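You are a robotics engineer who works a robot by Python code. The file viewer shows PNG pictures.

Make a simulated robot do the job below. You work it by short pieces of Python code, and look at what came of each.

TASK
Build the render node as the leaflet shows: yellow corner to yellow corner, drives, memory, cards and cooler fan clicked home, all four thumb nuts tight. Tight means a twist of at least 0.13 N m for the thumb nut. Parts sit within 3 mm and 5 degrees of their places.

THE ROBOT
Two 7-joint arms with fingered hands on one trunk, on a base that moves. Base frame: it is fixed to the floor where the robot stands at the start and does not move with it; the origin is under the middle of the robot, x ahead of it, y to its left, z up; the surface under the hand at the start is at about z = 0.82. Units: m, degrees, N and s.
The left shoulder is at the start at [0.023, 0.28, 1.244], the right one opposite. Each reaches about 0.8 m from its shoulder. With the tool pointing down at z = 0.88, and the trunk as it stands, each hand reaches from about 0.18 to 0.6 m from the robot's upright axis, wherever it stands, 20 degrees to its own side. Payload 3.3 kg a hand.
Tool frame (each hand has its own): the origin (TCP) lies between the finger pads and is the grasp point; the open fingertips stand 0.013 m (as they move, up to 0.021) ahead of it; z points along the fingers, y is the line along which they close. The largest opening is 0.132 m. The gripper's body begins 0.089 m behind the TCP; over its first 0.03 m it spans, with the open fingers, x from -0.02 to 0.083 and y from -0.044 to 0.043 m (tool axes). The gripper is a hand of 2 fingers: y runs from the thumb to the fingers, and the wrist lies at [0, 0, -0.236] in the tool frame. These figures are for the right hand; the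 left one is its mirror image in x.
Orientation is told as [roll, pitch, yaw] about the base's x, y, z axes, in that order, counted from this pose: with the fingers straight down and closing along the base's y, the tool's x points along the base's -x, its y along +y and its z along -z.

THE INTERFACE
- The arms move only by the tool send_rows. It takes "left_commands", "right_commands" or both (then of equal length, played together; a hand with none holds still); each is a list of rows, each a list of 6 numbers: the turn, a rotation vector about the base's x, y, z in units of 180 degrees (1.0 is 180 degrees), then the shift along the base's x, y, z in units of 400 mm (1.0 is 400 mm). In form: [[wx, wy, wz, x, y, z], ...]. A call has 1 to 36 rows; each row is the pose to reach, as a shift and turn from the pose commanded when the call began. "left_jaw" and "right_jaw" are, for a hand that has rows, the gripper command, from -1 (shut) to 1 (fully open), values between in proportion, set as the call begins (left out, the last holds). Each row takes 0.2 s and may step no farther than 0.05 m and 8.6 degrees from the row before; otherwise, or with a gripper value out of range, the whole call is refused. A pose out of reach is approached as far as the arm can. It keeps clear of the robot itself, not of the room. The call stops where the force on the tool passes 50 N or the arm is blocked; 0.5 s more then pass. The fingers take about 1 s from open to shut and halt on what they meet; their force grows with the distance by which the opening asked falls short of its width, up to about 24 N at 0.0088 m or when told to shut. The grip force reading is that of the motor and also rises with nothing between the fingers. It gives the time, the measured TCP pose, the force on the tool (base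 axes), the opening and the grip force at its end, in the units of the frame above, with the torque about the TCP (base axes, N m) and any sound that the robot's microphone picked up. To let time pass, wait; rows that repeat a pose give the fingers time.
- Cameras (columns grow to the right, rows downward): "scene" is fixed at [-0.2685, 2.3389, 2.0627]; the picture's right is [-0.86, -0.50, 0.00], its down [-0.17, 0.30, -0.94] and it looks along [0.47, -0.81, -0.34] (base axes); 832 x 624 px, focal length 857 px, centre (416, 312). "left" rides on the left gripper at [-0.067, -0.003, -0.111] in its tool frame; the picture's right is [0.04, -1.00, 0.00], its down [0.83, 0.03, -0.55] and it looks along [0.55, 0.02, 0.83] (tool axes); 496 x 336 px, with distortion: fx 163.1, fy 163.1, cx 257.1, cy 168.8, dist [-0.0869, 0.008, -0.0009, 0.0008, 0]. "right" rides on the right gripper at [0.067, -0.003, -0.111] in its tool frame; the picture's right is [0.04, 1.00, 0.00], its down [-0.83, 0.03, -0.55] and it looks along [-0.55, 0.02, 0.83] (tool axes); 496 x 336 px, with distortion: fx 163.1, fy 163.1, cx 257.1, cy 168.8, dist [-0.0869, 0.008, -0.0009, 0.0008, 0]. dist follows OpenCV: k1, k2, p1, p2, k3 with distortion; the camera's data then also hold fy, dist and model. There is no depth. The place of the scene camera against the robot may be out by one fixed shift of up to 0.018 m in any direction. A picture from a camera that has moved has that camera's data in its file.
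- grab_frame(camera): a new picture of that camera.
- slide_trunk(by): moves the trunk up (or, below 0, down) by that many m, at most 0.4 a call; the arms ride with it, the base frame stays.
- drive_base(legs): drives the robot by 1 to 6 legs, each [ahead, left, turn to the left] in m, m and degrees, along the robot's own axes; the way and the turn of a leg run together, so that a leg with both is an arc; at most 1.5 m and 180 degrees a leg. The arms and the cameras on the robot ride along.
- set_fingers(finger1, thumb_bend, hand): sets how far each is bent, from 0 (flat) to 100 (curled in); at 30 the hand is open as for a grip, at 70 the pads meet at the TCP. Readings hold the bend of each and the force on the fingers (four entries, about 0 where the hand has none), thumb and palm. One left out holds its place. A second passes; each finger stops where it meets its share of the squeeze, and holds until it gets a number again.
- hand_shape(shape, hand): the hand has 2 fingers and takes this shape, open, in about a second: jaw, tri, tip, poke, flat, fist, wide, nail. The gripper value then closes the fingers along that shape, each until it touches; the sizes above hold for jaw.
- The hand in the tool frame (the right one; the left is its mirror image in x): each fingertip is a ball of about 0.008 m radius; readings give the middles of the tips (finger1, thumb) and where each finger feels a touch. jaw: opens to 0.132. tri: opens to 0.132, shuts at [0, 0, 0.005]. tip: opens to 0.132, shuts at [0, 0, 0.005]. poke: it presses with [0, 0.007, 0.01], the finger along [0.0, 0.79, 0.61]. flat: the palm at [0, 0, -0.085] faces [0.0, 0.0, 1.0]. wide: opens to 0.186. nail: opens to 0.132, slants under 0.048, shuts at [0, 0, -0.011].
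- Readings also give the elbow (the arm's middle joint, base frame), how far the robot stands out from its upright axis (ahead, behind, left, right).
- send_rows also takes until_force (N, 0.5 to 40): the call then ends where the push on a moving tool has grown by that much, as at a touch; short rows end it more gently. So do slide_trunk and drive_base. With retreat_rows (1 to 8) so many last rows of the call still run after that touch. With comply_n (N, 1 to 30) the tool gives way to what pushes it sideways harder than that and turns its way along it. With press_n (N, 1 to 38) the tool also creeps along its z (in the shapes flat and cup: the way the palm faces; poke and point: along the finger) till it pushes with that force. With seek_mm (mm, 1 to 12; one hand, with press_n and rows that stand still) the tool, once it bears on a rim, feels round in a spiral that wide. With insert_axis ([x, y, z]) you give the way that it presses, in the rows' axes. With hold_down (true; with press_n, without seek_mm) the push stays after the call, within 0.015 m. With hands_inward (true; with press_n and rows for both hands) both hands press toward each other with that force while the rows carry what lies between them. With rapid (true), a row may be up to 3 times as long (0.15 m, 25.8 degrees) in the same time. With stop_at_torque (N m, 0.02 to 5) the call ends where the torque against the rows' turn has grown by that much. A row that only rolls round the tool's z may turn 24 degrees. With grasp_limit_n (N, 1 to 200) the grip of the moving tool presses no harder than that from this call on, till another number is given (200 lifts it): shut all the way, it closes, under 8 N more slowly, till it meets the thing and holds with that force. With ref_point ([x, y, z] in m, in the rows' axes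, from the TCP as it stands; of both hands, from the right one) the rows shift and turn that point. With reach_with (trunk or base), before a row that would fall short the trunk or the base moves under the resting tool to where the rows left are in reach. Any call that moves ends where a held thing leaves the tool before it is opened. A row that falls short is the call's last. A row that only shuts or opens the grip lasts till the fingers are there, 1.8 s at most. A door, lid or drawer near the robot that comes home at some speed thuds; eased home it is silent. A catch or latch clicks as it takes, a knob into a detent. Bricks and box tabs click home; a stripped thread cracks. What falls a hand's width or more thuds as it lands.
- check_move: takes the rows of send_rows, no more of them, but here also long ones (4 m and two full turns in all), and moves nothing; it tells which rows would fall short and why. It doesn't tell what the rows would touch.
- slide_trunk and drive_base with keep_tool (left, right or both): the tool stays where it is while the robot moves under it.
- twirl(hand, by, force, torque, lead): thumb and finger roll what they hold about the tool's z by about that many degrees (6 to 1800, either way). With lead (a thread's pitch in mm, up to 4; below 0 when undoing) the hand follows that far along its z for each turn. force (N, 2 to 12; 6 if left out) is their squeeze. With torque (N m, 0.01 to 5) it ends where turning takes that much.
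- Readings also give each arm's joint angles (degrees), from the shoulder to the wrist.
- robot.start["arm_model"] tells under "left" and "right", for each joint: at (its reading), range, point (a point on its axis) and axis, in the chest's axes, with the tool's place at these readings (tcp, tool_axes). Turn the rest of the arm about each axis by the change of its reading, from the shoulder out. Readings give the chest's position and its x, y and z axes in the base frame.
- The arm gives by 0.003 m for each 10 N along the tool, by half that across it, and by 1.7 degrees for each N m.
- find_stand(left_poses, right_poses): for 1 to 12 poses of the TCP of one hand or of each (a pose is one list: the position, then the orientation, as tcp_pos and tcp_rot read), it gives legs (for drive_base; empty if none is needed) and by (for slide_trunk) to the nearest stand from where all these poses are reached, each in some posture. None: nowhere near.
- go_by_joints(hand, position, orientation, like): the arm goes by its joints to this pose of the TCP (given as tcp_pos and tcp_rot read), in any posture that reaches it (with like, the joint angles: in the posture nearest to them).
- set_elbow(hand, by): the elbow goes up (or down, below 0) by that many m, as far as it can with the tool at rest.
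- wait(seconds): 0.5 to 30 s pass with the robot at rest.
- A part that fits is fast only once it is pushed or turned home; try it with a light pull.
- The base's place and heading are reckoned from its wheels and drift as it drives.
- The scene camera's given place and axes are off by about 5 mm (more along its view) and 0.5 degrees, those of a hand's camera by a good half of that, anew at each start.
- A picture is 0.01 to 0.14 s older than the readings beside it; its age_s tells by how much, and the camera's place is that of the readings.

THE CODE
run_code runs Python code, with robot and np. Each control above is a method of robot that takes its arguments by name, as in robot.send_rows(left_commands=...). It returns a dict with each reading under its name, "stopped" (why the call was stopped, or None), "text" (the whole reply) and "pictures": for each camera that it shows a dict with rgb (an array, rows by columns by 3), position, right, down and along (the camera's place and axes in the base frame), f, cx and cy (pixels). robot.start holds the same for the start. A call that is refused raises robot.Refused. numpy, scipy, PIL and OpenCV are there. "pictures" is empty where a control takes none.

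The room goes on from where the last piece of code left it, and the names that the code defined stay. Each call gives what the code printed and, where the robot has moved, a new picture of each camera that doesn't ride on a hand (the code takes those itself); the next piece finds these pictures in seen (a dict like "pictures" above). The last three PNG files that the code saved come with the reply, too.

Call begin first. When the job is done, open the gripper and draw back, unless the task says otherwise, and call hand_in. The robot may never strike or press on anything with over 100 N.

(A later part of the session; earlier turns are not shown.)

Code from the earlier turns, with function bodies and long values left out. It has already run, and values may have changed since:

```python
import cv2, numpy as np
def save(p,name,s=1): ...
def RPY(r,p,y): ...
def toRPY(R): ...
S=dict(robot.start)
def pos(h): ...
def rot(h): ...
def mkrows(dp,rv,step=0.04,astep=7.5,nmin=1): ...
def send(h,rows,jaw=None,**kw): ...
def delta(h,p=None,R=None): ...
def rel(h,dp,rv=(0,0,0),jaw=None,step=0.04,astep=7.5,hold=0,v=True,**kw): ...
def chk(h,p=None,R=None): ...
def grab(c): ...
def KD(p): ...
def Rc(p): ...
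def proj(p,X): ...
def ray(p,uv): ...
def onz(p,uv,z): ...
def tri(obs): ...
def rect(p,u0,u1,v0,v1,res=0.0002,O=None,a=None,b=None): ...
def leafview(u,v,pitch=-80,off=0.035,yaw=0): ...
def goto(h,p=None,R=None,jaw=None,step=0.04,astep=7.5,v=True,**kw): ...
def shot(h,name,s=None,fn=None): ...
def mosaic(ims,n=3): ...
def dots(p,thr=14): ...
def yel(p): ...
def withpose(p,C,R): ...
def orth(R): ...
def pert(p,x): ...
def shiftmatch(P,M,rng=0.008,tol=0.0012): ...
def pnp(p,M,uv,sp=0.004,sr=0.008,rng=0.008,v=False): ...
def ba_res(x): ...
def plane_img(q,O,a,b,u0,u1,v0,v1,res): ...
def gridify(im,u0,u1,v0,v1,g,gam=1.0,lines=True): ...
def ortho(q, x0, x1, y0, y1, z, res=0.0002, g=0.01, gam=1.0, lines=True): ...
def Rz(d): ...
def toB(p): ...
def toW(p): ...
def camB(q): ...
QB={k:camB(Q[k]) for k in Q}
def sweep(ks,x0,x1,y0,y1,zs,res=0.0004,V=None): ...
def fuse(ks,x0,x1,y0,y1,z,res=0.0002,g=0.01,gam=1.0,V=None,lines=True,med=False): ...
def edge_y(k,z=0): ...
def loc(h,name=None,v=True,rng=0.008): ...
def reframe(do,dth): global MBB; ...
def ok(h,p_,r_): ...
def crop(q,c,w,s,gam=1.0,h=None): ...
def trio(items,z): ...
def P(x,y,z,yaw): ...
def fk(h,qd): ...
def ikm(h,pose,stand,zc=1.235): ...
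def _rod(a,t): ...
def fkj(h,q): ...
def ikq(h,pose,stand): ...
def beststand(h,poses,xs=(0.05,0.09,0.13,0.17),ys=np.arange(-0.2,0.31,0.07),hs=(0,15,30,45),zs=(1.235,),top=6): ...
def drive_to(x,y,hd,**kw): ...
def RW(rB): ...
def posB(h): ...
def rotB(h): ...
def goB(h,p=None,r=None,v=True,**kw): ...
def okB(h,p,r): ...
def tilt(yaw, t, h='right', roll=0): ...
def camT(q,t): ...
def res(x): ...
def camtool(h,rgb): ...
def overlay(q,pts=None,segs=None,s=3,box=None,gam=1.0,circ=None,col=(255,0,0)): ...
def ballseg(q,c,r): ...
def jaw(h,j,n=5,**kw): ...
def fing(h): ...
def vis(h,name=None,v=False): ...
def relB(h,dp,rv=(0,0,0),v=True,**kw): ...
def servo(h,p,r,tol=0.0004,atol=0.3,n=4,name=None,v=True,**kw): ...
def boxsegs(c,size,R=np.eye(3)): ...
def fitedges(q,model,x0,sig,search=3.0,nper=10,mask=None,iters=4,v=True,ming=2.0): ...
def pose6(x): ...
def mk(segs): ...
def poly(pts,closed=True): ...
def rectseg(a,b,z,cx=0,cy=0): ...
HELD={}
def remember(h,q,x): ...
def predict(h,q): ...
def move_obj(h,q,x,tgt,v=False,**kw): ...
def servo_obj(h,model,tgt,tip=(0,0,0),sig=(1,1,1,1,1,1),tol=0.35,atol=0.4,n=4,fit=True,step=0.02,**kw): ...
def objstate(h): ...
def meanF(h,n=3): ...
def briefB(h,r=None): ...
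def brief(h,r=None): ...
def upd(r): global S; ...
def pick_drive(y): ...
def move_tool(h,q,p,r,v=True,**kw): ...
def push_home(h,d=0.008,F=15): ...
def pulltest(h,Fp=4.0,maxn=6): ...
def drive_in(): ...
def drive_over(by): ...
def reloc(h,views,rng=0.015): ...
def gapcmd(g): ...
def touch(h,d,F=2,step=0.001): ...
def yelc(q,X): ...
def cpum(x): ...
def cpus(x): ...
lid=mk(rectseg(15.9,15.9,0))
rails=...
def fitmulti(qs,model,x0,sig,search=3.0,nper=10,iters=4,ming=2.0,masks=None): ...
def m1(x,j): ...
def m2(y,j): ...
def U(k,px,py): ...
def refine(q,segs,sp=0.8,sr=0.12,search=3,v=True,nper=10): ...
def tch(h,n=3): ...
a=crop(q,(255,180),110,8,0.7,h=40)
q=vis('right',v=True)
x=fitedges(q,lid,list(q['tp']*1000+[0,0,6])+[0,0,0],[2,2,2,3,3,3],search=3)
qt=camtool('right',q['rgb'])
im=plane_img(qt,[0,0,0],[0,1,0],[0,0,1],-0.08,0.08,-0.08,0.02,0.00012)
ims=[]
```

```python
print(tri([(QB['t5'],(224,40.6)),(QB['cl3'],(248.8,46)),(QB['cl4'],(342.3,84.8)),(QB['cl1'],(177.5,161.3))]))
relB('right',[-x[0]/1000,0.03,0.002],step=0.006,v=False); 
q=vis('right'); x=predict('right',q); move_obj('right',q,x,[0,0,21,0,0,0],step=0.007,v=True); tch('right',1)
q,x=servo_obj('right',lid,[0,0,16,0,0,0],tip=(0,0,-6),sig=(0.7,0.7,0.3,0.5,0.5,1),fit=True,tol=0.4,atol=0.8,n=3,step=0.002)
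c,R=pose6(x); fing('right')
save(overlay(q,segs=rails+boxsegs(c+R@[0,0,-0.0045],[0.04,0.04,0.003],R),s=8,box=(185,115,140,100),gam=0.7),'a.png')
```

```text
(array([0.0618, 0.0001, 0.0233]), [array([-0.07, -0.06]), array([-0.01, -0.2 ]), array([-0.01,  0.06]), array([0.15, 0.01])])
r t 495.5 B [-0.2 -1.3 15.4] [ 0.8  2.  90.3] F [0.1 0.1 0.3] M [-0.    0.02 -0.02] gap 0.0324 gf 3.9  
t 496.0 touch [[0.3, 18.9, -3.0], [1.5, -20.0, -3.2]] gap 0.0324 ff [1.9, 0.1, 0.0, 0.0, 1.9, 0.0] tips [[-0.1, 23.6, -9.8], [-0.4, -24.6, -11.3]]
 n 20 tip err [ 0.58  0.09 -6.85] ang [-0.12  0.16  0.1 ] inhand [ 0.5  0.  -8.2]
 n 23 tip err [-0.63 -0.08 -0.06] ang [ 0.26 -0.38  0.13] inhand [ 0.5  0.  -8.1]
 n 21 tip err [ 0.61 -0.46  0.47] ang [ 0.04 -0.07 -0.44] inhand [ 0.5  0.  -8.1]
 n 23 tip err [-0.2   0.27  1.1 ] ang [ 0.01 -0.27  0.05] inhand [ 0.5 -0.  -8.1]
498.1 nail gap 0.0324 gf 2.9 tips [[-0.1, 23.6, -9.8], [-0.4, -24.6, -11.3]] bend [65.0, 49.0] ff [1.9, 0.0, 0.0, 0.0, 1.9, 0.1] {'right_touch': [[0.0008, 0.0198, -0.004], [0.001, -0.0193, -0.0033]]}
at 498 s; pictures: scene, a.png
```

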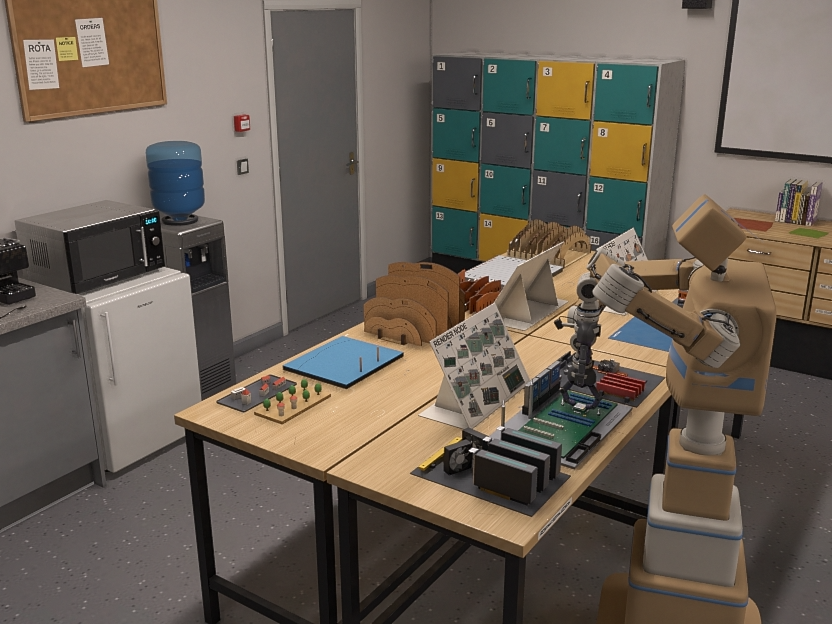

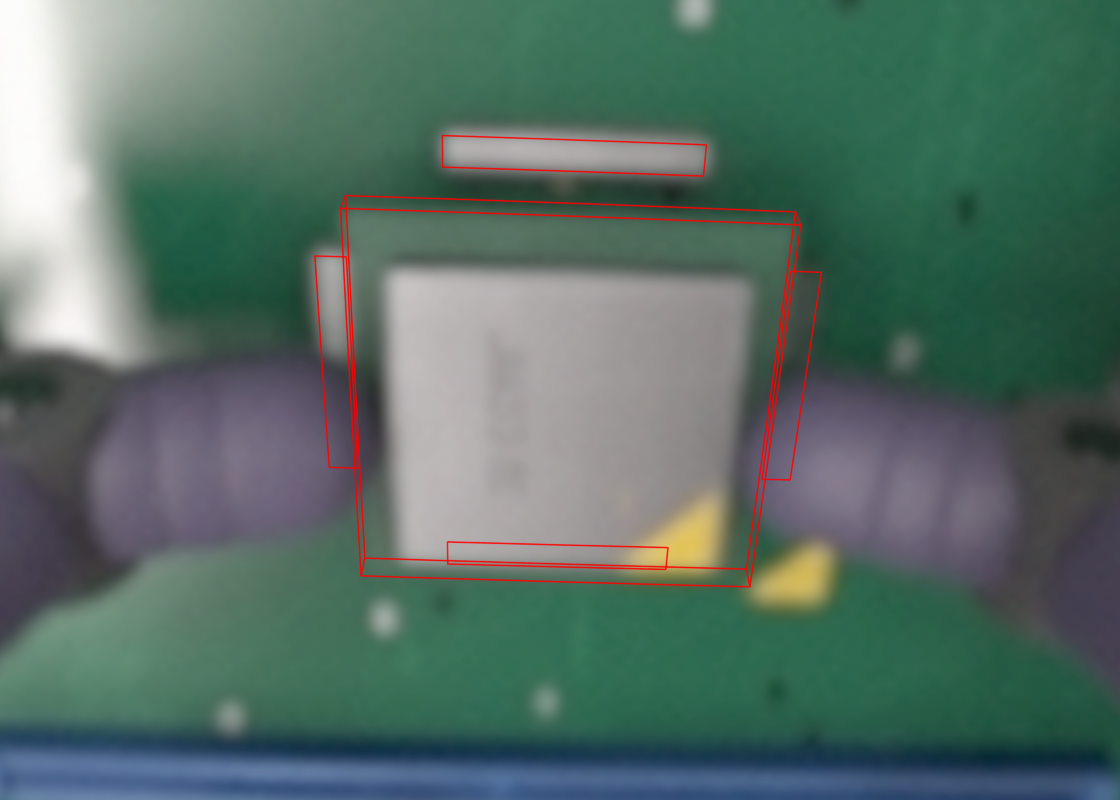

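```python
relB('right',[-0.0002,0.0003,-0.007],step=0.0007,until_force=1.5); fing('right')
q=vis('right'); x=fitedges(q,lid,predict('right',q),(0.7,0.7,0.5,0.5,0.5,1)); remember('right',q,x); print(q['tp']*1000,meanF('right'))
c,R=pose6(x)
save(overlay(q,segs=rails+boxsegs(c+R@[0,0,-0.0045],[0.04,0.04,0.003],R),s=8,box=(185,115,140,100),gam=0.7),'a.png')
```

```text
r t 500.5 B [ 0.1 -2.   0.8] [ 1.   2.1 90.2] F [-0.5  0.8 -0.4] M [ 0.   -0.01 -0.01] gap 0.0324 gf 2.7  
500.5 nail gap 0.0324 gf 2.7 tips [[-0.1, 23.6, -9.8], [-0.4, -24.6, -11.3]] bend [65.0, 49.0] ff [1.9, 0.1, 0.0, 0.0, 1.9, 0.0] {'right_touch': [[0.0003, 0.0196, -0.0036], [0.0011, -0.0196, -0.0037]]}
fit n 40 / 40 rms px 0.24 x [ 0.8  -0.64  8.73 -1.03  0.28 -0.03] sd [0.06 0.18 0.3  0.53 0.45 0.29]
[ 0.6568 -0.3779  0.7917] [-0.26 -0.12 -0.68]
at 501 s; pictures: scene, a.png
```

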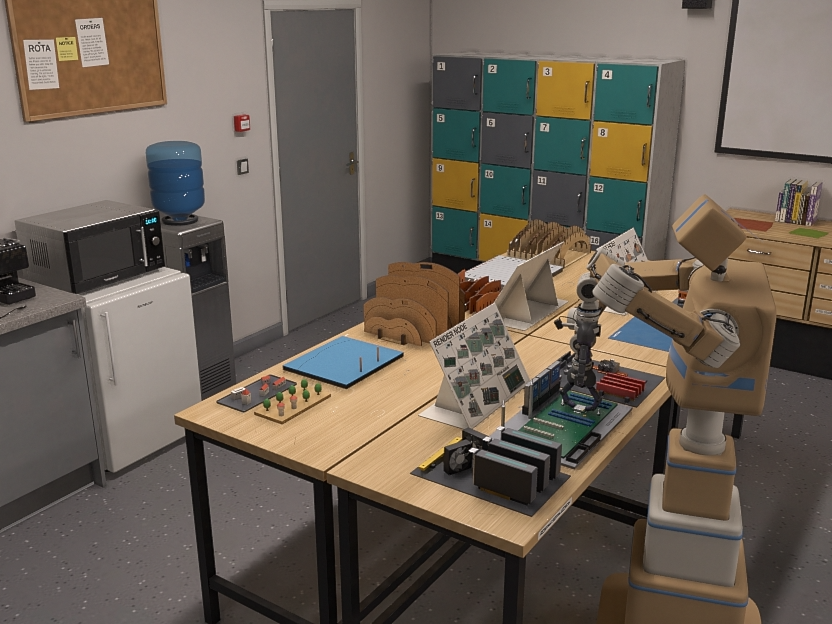

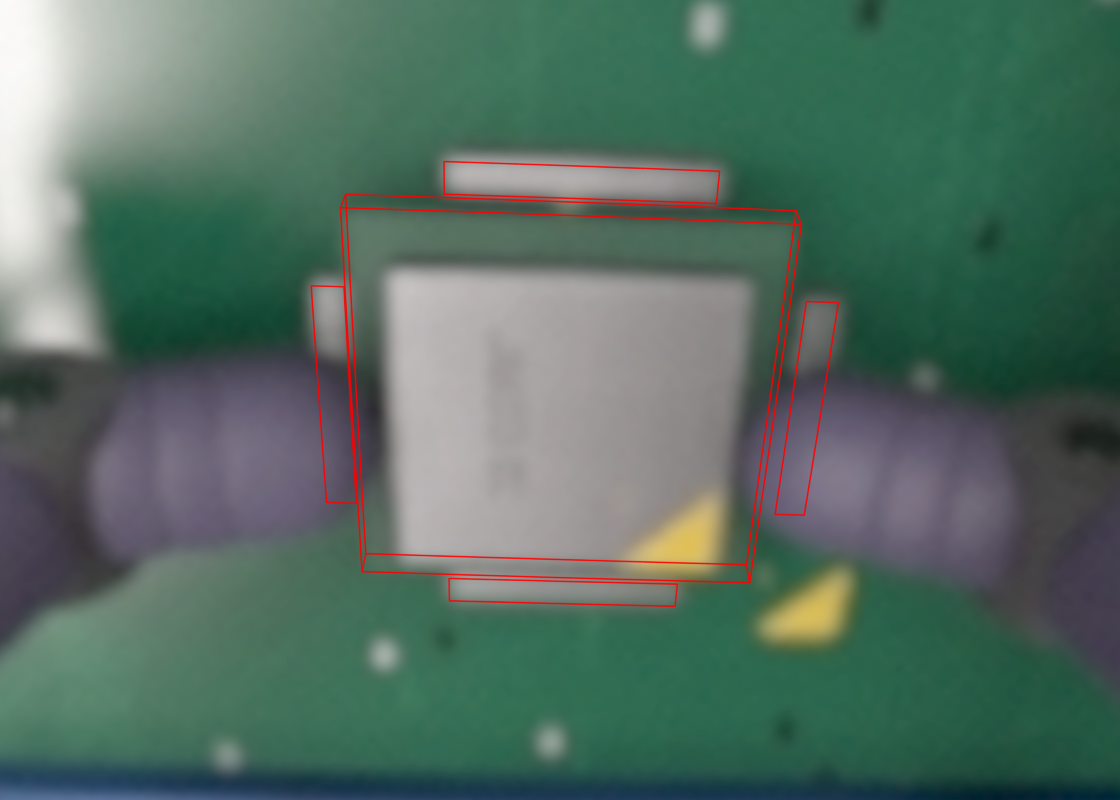

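```python
relB('right',[-0.0006,0.0004,-0.0008],step=0.0005,hold=1,until_force=2)
q=vis('right'); x=fitedges(q,lid,predict('right',q),(0.7,0.7,0.5,0.5,0.5,1))
jaw('right',gapcmd(0.038),n=4); fing('right'); briefB('right')
relB('right',[0,0,0.012],step=0.002); fing('right')
relB('right',[0,0,0.025],step=0.008)
q=vis('right','e1'); x=fitedges(q,lid,[0,0,6,0,0,0],(2,2,2,3,3,3))
goB('right',[0,0,0.04],[0,0,10]); q2=vis('right','e2')
goB('right',[0,-0.0,0.04],[0,0,170]); q3=vis('right','e3')
x=fitmulti([q,q2,q3],m1,list(x)+[16],[2,2,2,3,3,3,1],search=1.5)
save(np.hstack([crop(k,proj(k,[0,0,0.003])[0],80,6,0.8) for k in (q,q2,q3)]),'a.png')
```

```text
r t 502.2 B [ 1.6 -0.2  1.8] [ 1.   2.1 90.2] F [-0.8 -1.  -0.9] M [ 0.   -0.04 -0.04] gap 0.0324 gf 3.0  
fit n 40 / 40 rms px 0.21 x [ 0.23  0.22  8.33 -1.23  0.28 -0.06] sd [0.06 0.17 0.27 0.38 0.45 0.29]
503.8 nail gap 0.0368 gf 0.0 tips [[0.8, 26.9, -9.5], [0.3, -26.9, -11.2]] bend [63.0, 47.0] ff [0.1, 0.1, 0.0, 0.1, 2.2, 0.0] {'right_touch': [None, [0.0018, -0.0593, -0.0226]]}
r t 503.8 B [ 1.1 -0.1  2. ] [ 0.9  2.2 90.3] F [-1.7 -0.3  0.6] M [-0.01 -0.08 -0.02] gap 0.0368 gf 0.0  
r t 505.5 B [ 0.4  0.  12.5] [ 0.9  2.1 90.2] F [ 1.3 -0.1  0. ] M [-0.03  0.01  0.  ] gap 0.0374 gf 0.1  
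505.5 nail gap 0.0374 gf 0.1 tips [[0.8, 26.9, -9.5], [0.1, -27.5, -11.4]] bend [63.0, 47.0] ff [0.0, 0.1, 0.1, 0.0, 0.0, 0.1] {}
r t 506.7 B [-0.5  0.2 37. ] [ 0.9  2.1 90.2] F [0.4 0.4 0.1] M [-0.06 -0.   -0.04] gap 0.0382 gf 0.0  
fit n 40 / 40 rms px 0.12 x [ 0.06  0.47  6.26 -0.98  0.4   0.36] sd [0.08 0.25 0.59 0.75 1.28 0.41]
r t 509.3 B [ 1.6 -0.3 40.6] [-0.2  0.  10. ] F [-0.2  0.8 -0.5] M [-0.01 -0.04  0.01] gap 0.0382 gf 0.1  
r t 514.0 B [-0.5  0.9 40.3] [  0.1   0.1 170.1] F [0.1 0.6 0.5] M [-0.02  0.02  0.  ] gap 0.0382 gf 0.1  
fit n [40, 40, 37] rms px 0.19 x [ 0.16  0.38  6.47 -0.58  1.37  0.49 15.82] sd [0.05 0.05 0.11 0.51 0.43 0.2  0.04]
at 514 s; pictures: scene, a.png
```

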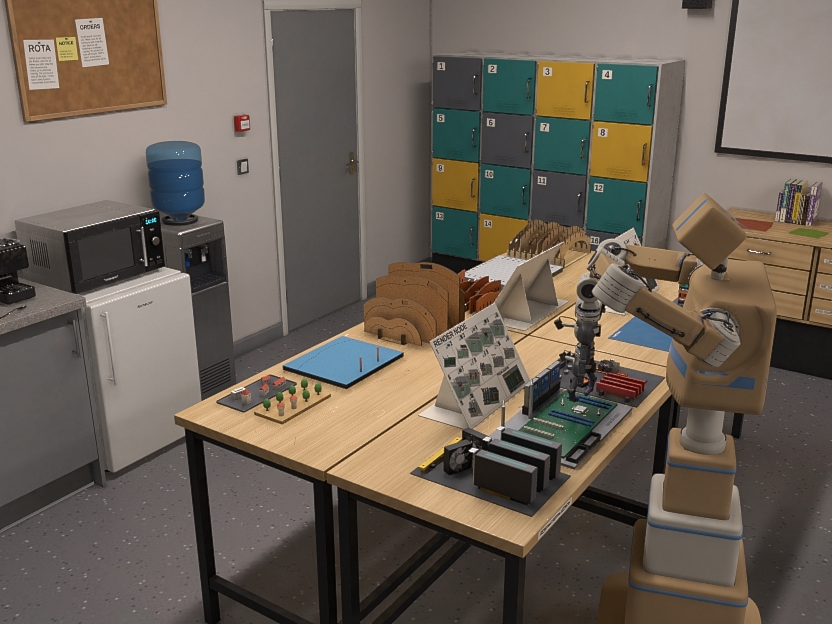

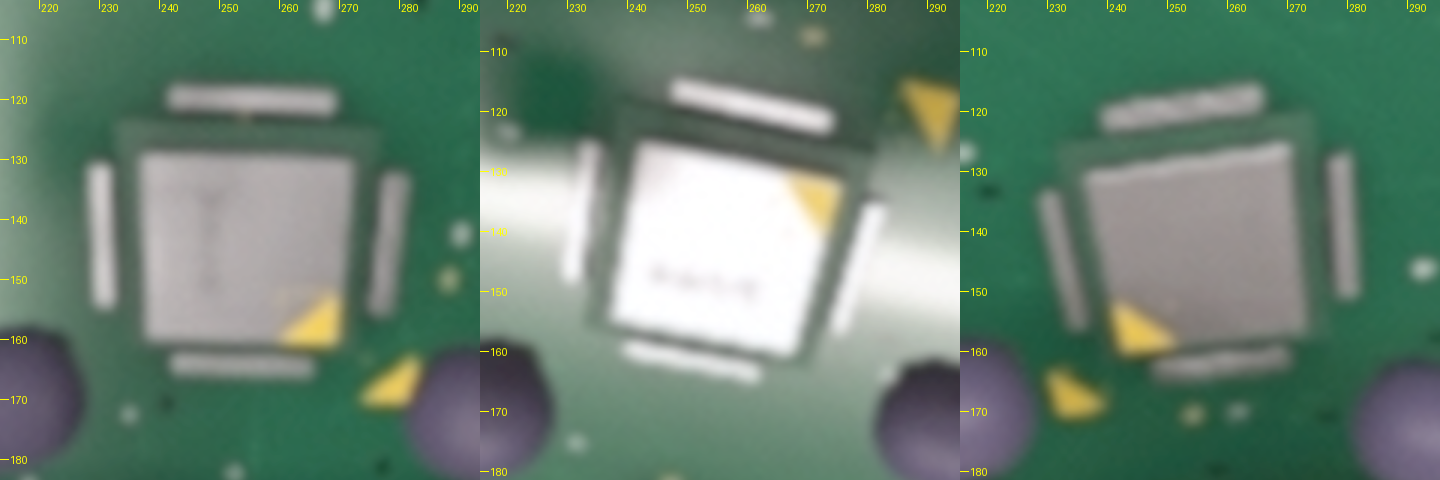

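```python
goB('right',[0,-0.05,0.09],[0,0,90],v=False)
upd(robot.hand_shape(shape='jaw',hand='right')); jaw('right',gapcmd(0.08),grasp_limit_n=200)
goB('right',[0.0535,-0.368,0.09],[0,0,90]); vis('right','s1')
goB('right',[0.0535,-0.34,0.06],[0,0,90]); vis('right','s2')
goB('right',[0.0535,-0.40,0.06],tilt(90,-10)); vis('right','s3')
goB('right',[0.0535,-0.368,0.06],[0,0,90]); vis('right','s4')
ims=[crop(QB[k],proj(QB[k],[0.0535,-0.368,0.0])[0],180,4,0.7,h=110) for k in ('s1','s2','s3','s4')]
save(mosaic(ims,2),'a.png')
def darkc(q,X,r=5):
    c=proj(q,X)[0]
    for it in range(3):
        x0,y0=int(round(c[0]))-r,int(round(c[1]))-r; w=q['rgb'][y0:y0+2*r+1,x0:x0+2*r+1,0].astype(float)
        m=np.clip((np.percentile(w,75)+w.min())/2-w,0,None); yy,xx=np.mgrid[:2*r+1,:2*r+1]
        c=np.array([x0+(m*xx).sum()/m.sum(),y0+(m*yy).sum()/m.sum()])
    return c
for X in ([-0.008,-0.368,-0.011],[0.116,-0.368,-0.011]):
    print(tri([(QB[k],darkc(QB[k],X)) for k in ('s1','s2','s3','s4')]))
```

```text
r t 522.1 B [  52.4 -366.7   92.8] [ 0.   0.  90.1] F [ 0.5  0.5 -1. ] M [-0.04 -0.    0.02] gap 0.08 gf 0.1  
r t 523.5 B [  55.5 -338.7   57.1] [-0.1  0.1 90.1] F [-0.1 -0.2 -0.1] M [ 0.01 -0.02  0.01] gap 0.08 gf 0.0  
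r t 524.7 B [  52.5 -401.5   63.9] [  0.1 -10.2  89.7] F [ 1.1 -0.8  0.2] M [0.01 0.02 0.  ] gap 0.08 gf 0.1  
r t 525.6 B [  54.5 -366.4   59.3] [ 0.1  0.2 90.1] F [0.3 0.2 0.1] M [-0.02  0.04  0.01] gap 0.08 gf 0.1  
(array([-0.0076, -0.3691, -0.0098]), [array([ 0.34, -0.13]), array([0.25, 0.2 ]), array([0.05, 0.13]), array([-0.68, -0.19])])
(array([ 0.1128, -0.3725,  0.0029]), [array([-0.38, -0.05]), array([-1.66, -1.  ]), array([ 2.88, -0.42]), array([-1.28,  1.05])])
at 526 s; pictures: scene, a.png
```

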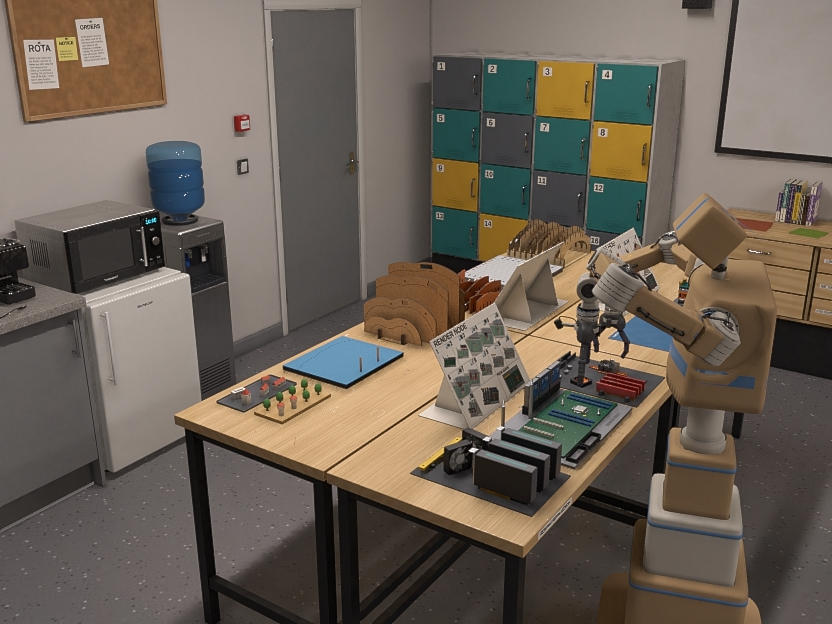

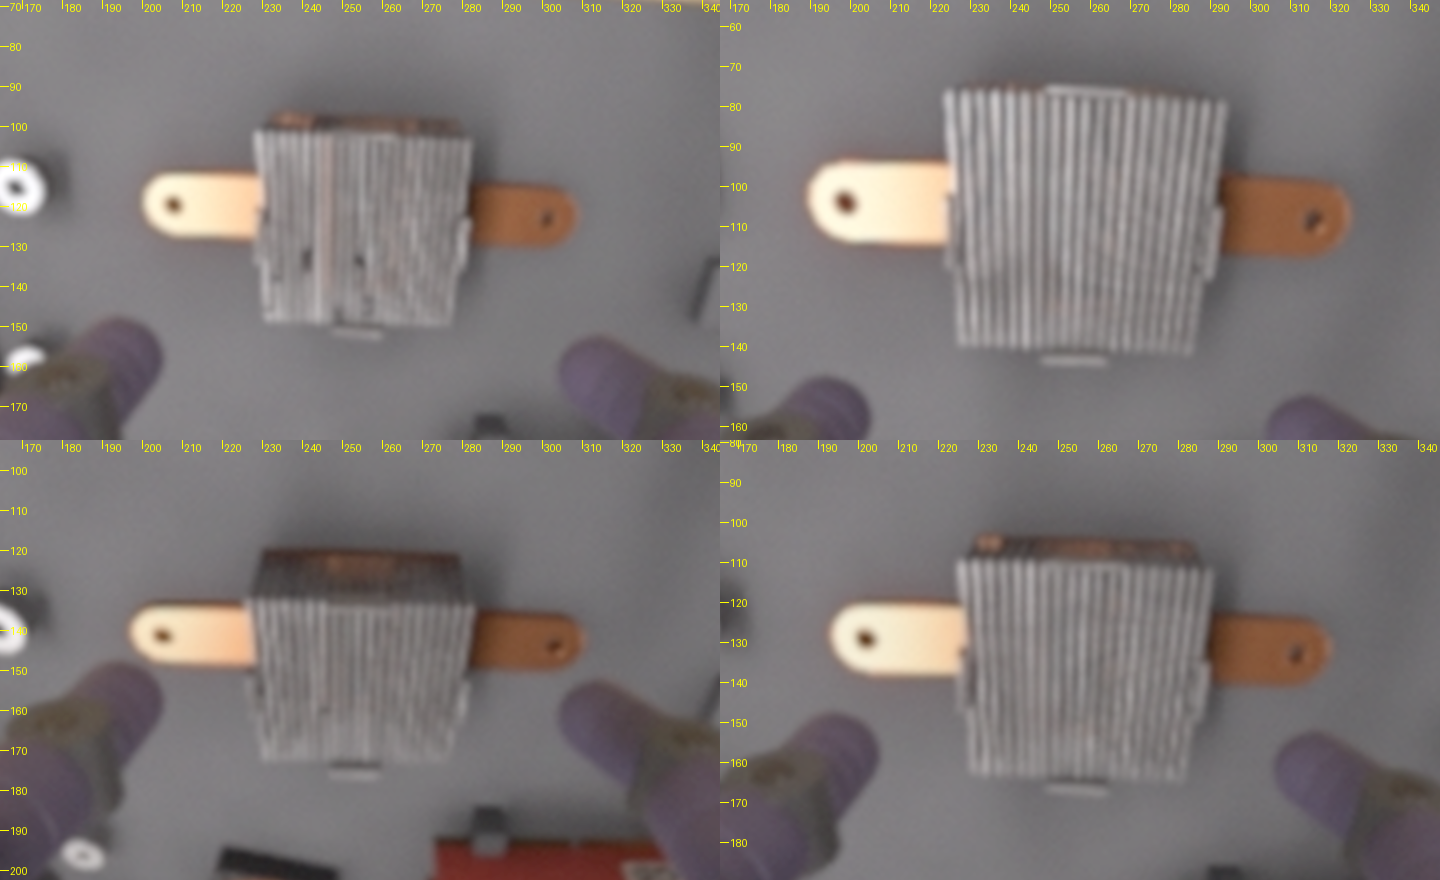

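```python
def arc(cx,cy,r,z,a0,a1,n=6):
    t=np.radians(np.linspace(a0,a1,n+1)); rr=r/np.cos(np.radians(a1-a0)/n/2*0.8)
    return poly([(cx+rr*np.cos(a),cy+rr*np.sin(a),z) for a in t],False)
def sinksegs(a=30,h=24,w=10,d=62,top=True):
    sg=[]
    for s in (1,-1):
        sg+=[((s*40,w,0),(s*60,w,0)),((s*40,-w,0),(s*60,-w,0))]+arc(s*d,0,w,0,-80 if s>0 else 100,80 if s>0 else 260,4)
    if top: sg+=[((-a,a,h),(-10,a,h)),((10,a,h),(a,a,h)),((-a,-a,h),(-10,-a,h)),((10,-a,h),(a,-a,h)),((a,-a,h),(a,-14,h)),((-a,-a,h),(-a,-14,h)),((a,14,h),(a,a,h)),((-a,14,h),(-a,a,h))]
    return sg
qs=[QB[k] for k in ('s1','s2','s3','s4')]
def ms(x,j): return mk(sinksegs(x[4],x[5],x[6],x[7]))([x[0]+x[8+3*j],x[1]+x[9+3*j],x[2]+x[10+3*j],0,0,x[3]])
x=fitmulti(qs,ms,[54.3,-369,-10,0,30,24,10,62]+[0]*12,[2,2,2,2,1.5,5,1,1]+[0.7]*12,search=3,nper=5)
ims=[]
for j,q in enumerate(qs):
    cc=proj(q,[0.0535,-0.368,0])[0]; ims.append(overlay(q,segs=[list(s) for s in ms(x,j)],s=4.5,box=(int(cc[0])-80,int(cc[1])-50,160,100),gam=0.7))
save(mosaic(ims,2),'a.png'); xs=x.copy()
```

```text
fit n [99, 97, 95, 97] rms px 0.49 x [  54.13 -368.75  -10.53    0.23   29.22   25.48   10.25   61.11    0.3     0.2    -0.38   -0.04    0.09   -0.49    0.04   -0.04    0.33   -0.33   -0.22
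    0.45] sd [0.37 0.63 1.37 0.05 0.22 0.26 0.09 0.46 0.38 0.37 0.55 0.38 0.43 0.49 0.38 0.52 0.49 0.38 0.37 0.48]
at 526 s; pictures: a.png
```

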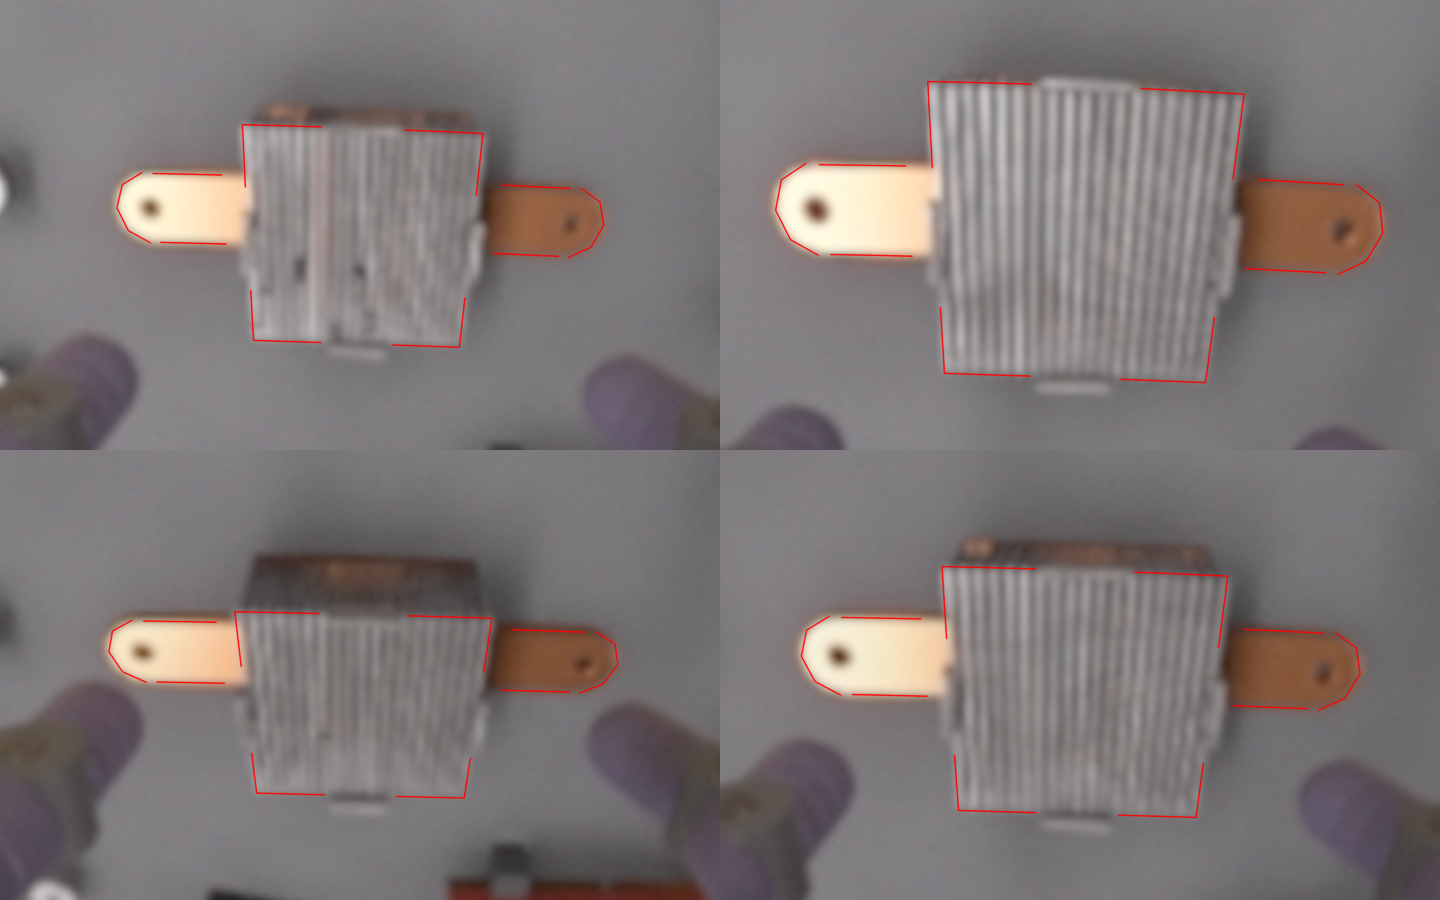

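```python
sinkm=mk(sinksegs(29.5,25.8,10.35,61.8))
jaw('right',gapcmd(0.074)); q=vis('right'); x=fitedges(q,sinkm,[54.1,-368.8,-12,0,0,0.2],[2,2,1.5,0.2,0.2,1],nper=5)
move_tool('right',q,[x[0]/1000,x[1]/1000,x[2]/1000+0.0215],[0,0,90+x[5]],step=0.008,until_force=3)
q=vis('right'); x=fitedges(q,sinkm,x,[2,2,1.5,0.2,0.2,1],nper=5); d=x[:3]+[0,0,21.5]-q['tp']*1000; print('off',d)
if np.abs(d).max()>0.8: relB('right',d/1000,hold=1)
a=overlay(vis('right'),s=4,box=(150,90,210,130),gam=0.7)
jaw('right',-1,n=4,grasp_limit_n=200); tch('right',1)
relB('right',[0,0,0.008],step=0.002); tch('right',4); print(meanF('right'))
q=vis('right'); x=fitedges(q,sinkm,list(q['tp']*1000-[0,0,21.5])+[0,0,0],[2,2,2,2,2,2],nper=5); remember('right',q,x); print(HELD['right'][0]*1000)
save(np.vstack([a,overlay(q,segs=[list(s) for s in sinkm(x)],s=4,box=(150,90,210,130),gam=0.7)]),'a.png')
```

```text
fit n 97 / 100 rms px 0.4 x [  53.87 -368.36  -11.65   -0.39   -0.28    0.14] sd [0.11 0.13 0.25 0.23 0.21 0.12]
r t 529.3 B [  53.3 -368.7    6.9] [ 0.2  0.1 90.2] F [-0.6  0.1  0.2] M [-0.04 -0.    0.04] gap 0.0743 gf 0.1  
fit n 76 / 100 rms px 0.54 x [  53.84 -368.05  -13.43   -0.5    -1.53   -0.06] sd [0.1  0.13 0.2  0.16 0.22 0.14]
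off [-0.0298  1.2749  1.5345]
r t 529.7 B [  53.2 -367.7    8.4] [ 0.1  0.1 90.2] F [-0.2 -0.5 -0.4] M [-0.01 -0.02 -0.02] gap 0.0743 gf 0.0  
t 532.2 touch [[-0.3, 28.7, 4.2], [0.2, -29.1, 5.0]] gap 0.0517 ff [22.8, 0.0, 0.0, 0.0, 22.6, 0.0] tips [[0.1, 34.4, 5.1], [-0.5, -33.5, 3.6]]
r t 533.3 B [  54.5 -366.8   17.7] [ 0.1  0.1 90.2] F [-0.6  1.2 -2.8] M [-0.02  0.02  0.01] gap 0.0517 gf 23.6  
t 535.4 touch [[0.4, 28.7, 5.1], [-0.0, -28.8, 4.5]] gap 0.0517 ff [22.8, 0.0, 0.0, 0.0, 22.9, 0.1] tips [[0.1, 34.4, 5.1], [-0.5, -33.5, 3.6]]
[-0.05 -0.19 -1.82]
fit n 90 / 100 rms px 0.5 x [  53.99 -367.21   -3.72   -0.28   -1.22   -0.27] sd [0.09 0.12 0.18 0.19 0.19 0.12]
[-0.139   0.6544 21.0832]
at 536 s; pictures: scene, a.png
```

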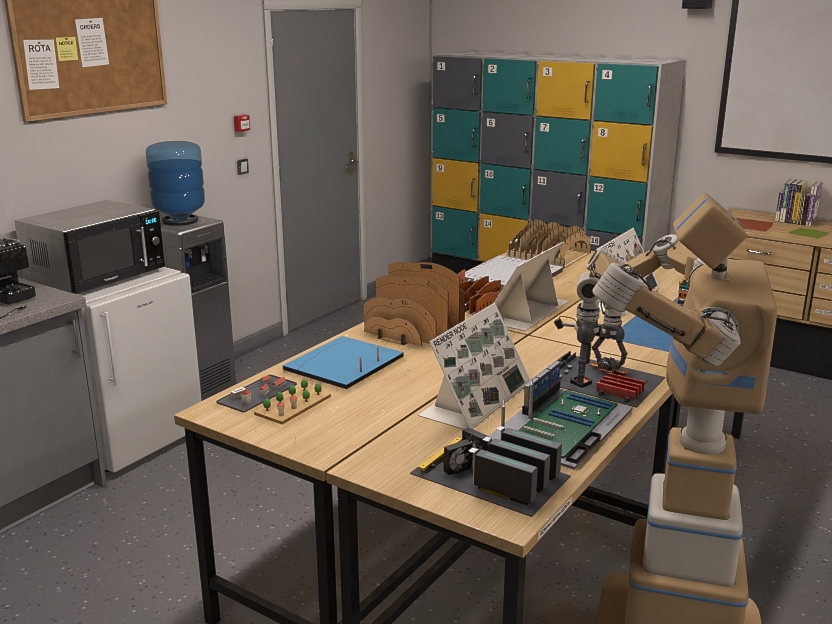

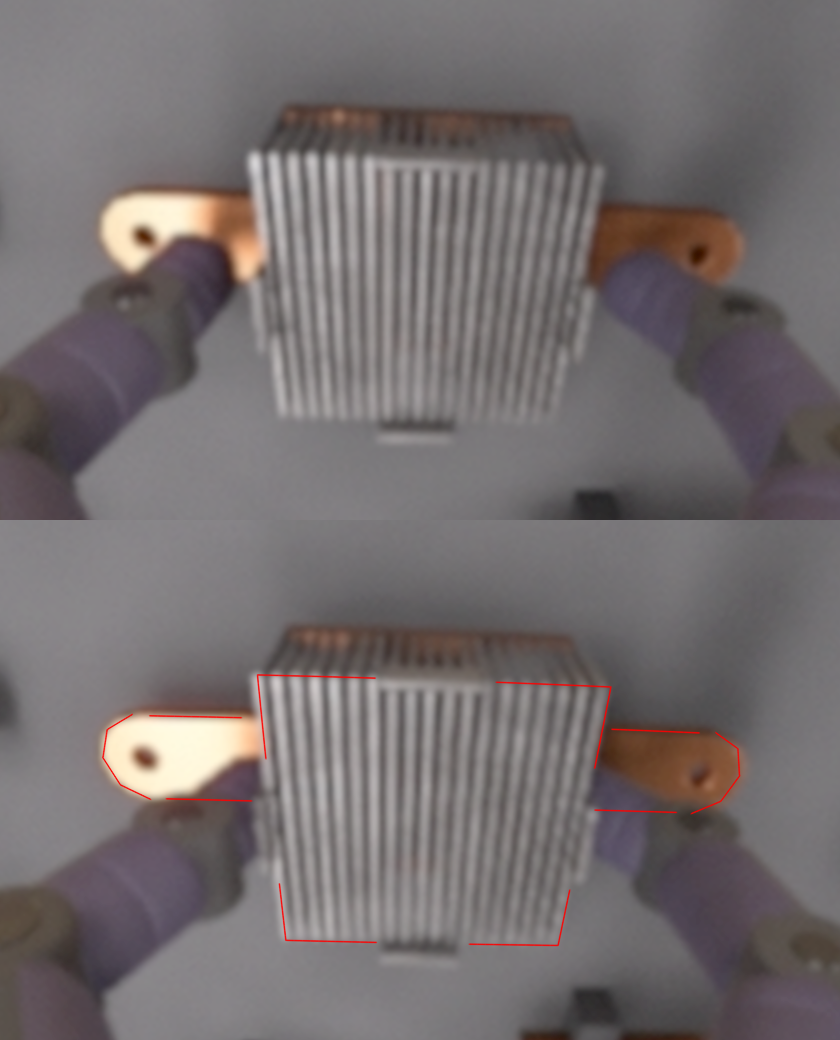

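```python
relB('right',[0,0,0.045],step=0.012,v=False)
goB('right',[0.03,-0.15,0.062],[0,0,90],step=0.02,v=False)
goB('right',[0.0,0.0,0.062],[0,0,90],step=0.02); tch('right',1)
q=vis('right',v=True)
def holem(x):
    sg=arc(61.8,0,x[6],0,0,360,12)+arc(-61.8,0,x[6],0,0,360,12)
    return mk(sg)(x[:6])
x0=predict('right',q); x0[3:5]=toRPY(q['tR'])[[1,0]]*0
x=fitedges(q,holem,list(x0)+[2.8],[2,2,2,0.2,0.4,2,0.7],nper=2,search=2); remember('right',q,x[:6]); print(HELD['right'][0]*1000)
def showsink(q,x):
    st=[[np.array([s*0.0618,0,0.0233]),np.array([s*0.0618,0,x[2]/1000])] for s in (1,-1)]
    ims=[]
    for s in (1,-1):
        cc=proj(q,[s*0.0618,0,x[2]/1000])[0]; ims.append(overlay(q,segs=[list(s_) for s_ in holem(x)]+st,s=14,box=(int(cc[0])-22,int(cc[1])-25,44,44),gam=0.8))
    return np.hstack(ims)
a=showsink(q,x); rh=x[6]
q,x=servo_obj('right',None,[0,0,30.5,0,0,0],fit=False,tol=0.3,atol=0.3,n=4,step=0.004)
x=fitedges(q,holem,list(x)+[rh],[1,1,0.3,0.2,0.2,1,0.2],nper=2,search=1.5)
save(np.vstack([a,showsink(q,x)]),'a.png')
```

```text
r t 542.4 B [-1.3  1.  63.2] [-0.4  0.  90.1] F [-0.7 -0.  -2.6] M [0.01 0.03 0.  ] gap 0.0517 gf 24.2  
t 542.9 touch [[-0.3, 29.1, 5.3], [0.4, -29.1, 3.5]] gap 0.0517 ff [22.7, 0.1, 0.1, 0.1, 22.7, 0.0] tips [[0.1, 34.4, 5.1], [-0.5, -33.5, 3.6]]
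pnp n 20 / 21 rms 0.172 dC mm [-0.    0.7  -0.64] drot [-0.04 -0.03 -0.07]
fit n 34 / 48 rms px 0.19 x [-4.21 -0.47 44.51 -0.01 -0.13 -0.28  2.74] sd [0.24 0.18 0.19 0.2  0.42 0.25 0.07]
[ 1.0241  0.721  16.8887]
 n 20 tip err [  4.22   0.48 -13.99] ang [-0.02  0.12  0.27] inhand [ 1.   0.7 16.9]
 n 22 tip err [-1.45 -0.82 -0.69] ang [ 0.38  0.09 -0.26] inhand [ 1.   0.7 16.9]
 n 23 tip err [-0.82 -1.16 -0.12] ang [ 0.24 -0.07 -0.06] inhand [ 1.   0.7 16.9]
 n 21 tip err [0.62 1.37 1.14] ang [-0.51 -0.02  0.48] inhand [ 1.   0.7 16.9]
 n 23 tip err [0.26 0.3  0.03] ang [ 0.17 -0.28 -0.08] inhand [ 1.   0.7 16.9]
fit n 33 / 48 rms px 0.22 x [-0.4  -0.53 30.49 -0.17  0.27  0.1   2.89] sd [0.15 0.17 0.18 0.2  0.2  0.16 0.07]
at 547 s; pictures: scene, a.png
```

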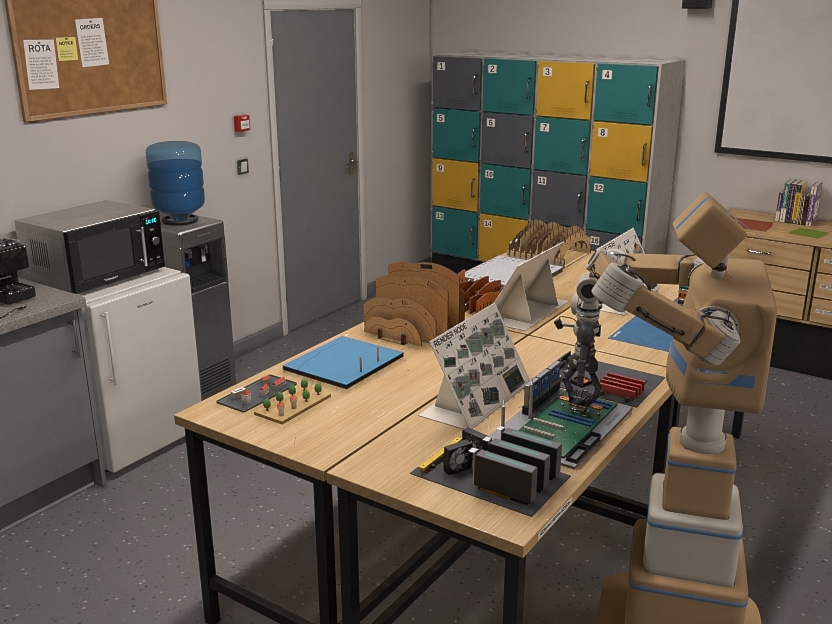

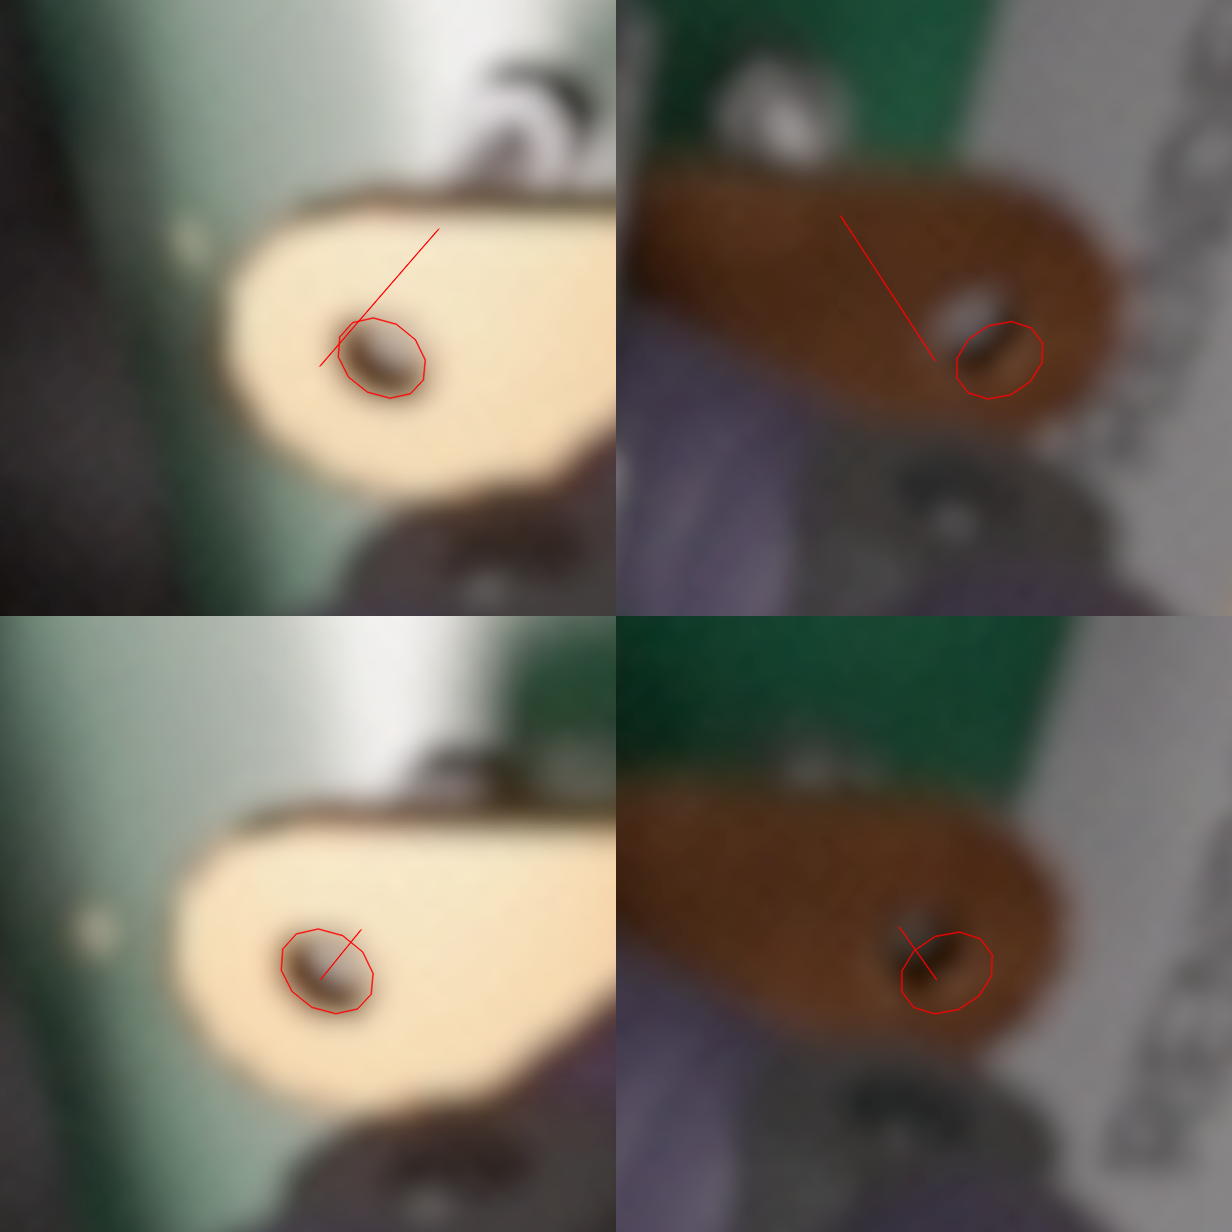

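```python
def tabm(x):
    w,d=x[6],x[7]; sg=[]
    for s in (1,-1):
        sg+=[((s*42,-w,-x[8]),(s*60,-w,-x[8])),((s*57,w,0),(s*62,w,0))]+arc(s*d,0,w,0,-30 if s>0 else 100,80 if s>0 else 210,4)
    return mk(sg)(x[:6])
q=vis('right'); HELD['right']=(np.array([-0.0005,0.0006,0.020]),HELD['right'][1]); x0=predict('right',q); print(x0)
x=fitedges(q,tabm,list(x0)+[10.2,61.8,1.5],[2,2,0.1,0.1,0.3,2,0.3,1,1.5],nper=5,search=2); remember('right',q,x[:6]); print(HELD['right'][0]*1000); tabp=x[6:]
def showsink(q,x):
    st=[[np.array([s*0.0618,0,0.0233]),np.array([s*0.0618,0,x[2]/1000])] for s in (1,-1)]
    ims=[]
    for s in (1,-1):
        cc=proj(q,[s*0.0618,0,x[2]/1000])[0]; ims.append(overlay(q,segs=[list(s_) for s_ in holem(list(x[:6])+[3])+tabm(list(x[:6])+list(tabp))]+st,s=14,box=(int(cc[0])-22,int(cc[1])-22,44,40),gam=0.7))
    return np.hstack(ims)
save(showsink(q,x),'a.png')
```

```text
[-0.1326  1.2189 27.3201 -0.1831  0.2992  0.0637]
fit n 56 / 60 rms px 0.25 x [ 0.88  0.54 27.32 -0.19  0.5   1.05  9.64 62.23  2.04] sd [0.27 0.18 0.1  0.1  0.38 0.23 0.25 0.27 0.92]
[ 0.1838 -0.4023 20.0009]
at 547 s; pictures: a.png
```

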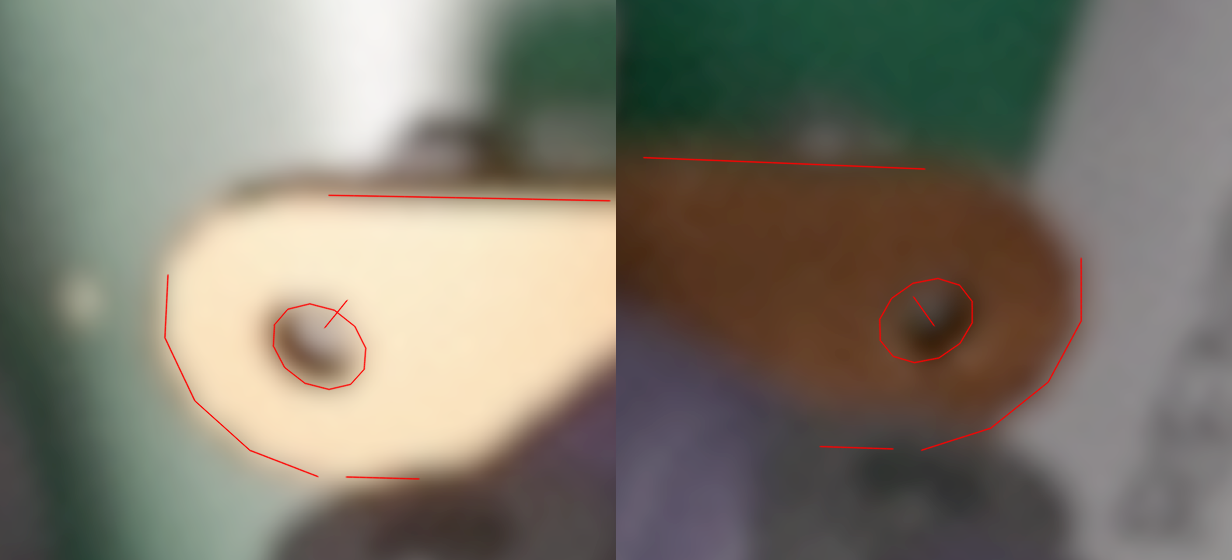

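```python
print(meanF('right'))
relB('right',[-0.0005,-0.0004,0.0005],[0,0,-0.4],hold=1)
relB('right',[0,0,-0.008],step=0.001,until_force=3); q,x=objstate('right'); print(meanF('right'))
save(showsink(q,x),'a.png')
```

```text
[-0.16 -0.16 -2.47]
r t 547.8 B [ 0.8  0.  48.2] [-0.1  0.2 90.4] F [ 0.9  0.1 -1.7] M [ 0.   -0.02  0.01] gap 0.0518 gf 23.9  
r t 549.7 B [ 0.2  0.3 39.1] [-0.1  0.2 90.4] F [-0.4  0.1 -2.2] M [ 0.05 -0.02 -0.03] gap 0.0518 gf 24.0  
  obj [-0.  -0.3 18.5 -0.2  0.4  1. ] n 22
[ 0.    0.44 -1.65]
at 550 s; pictures: scene, a.png
```

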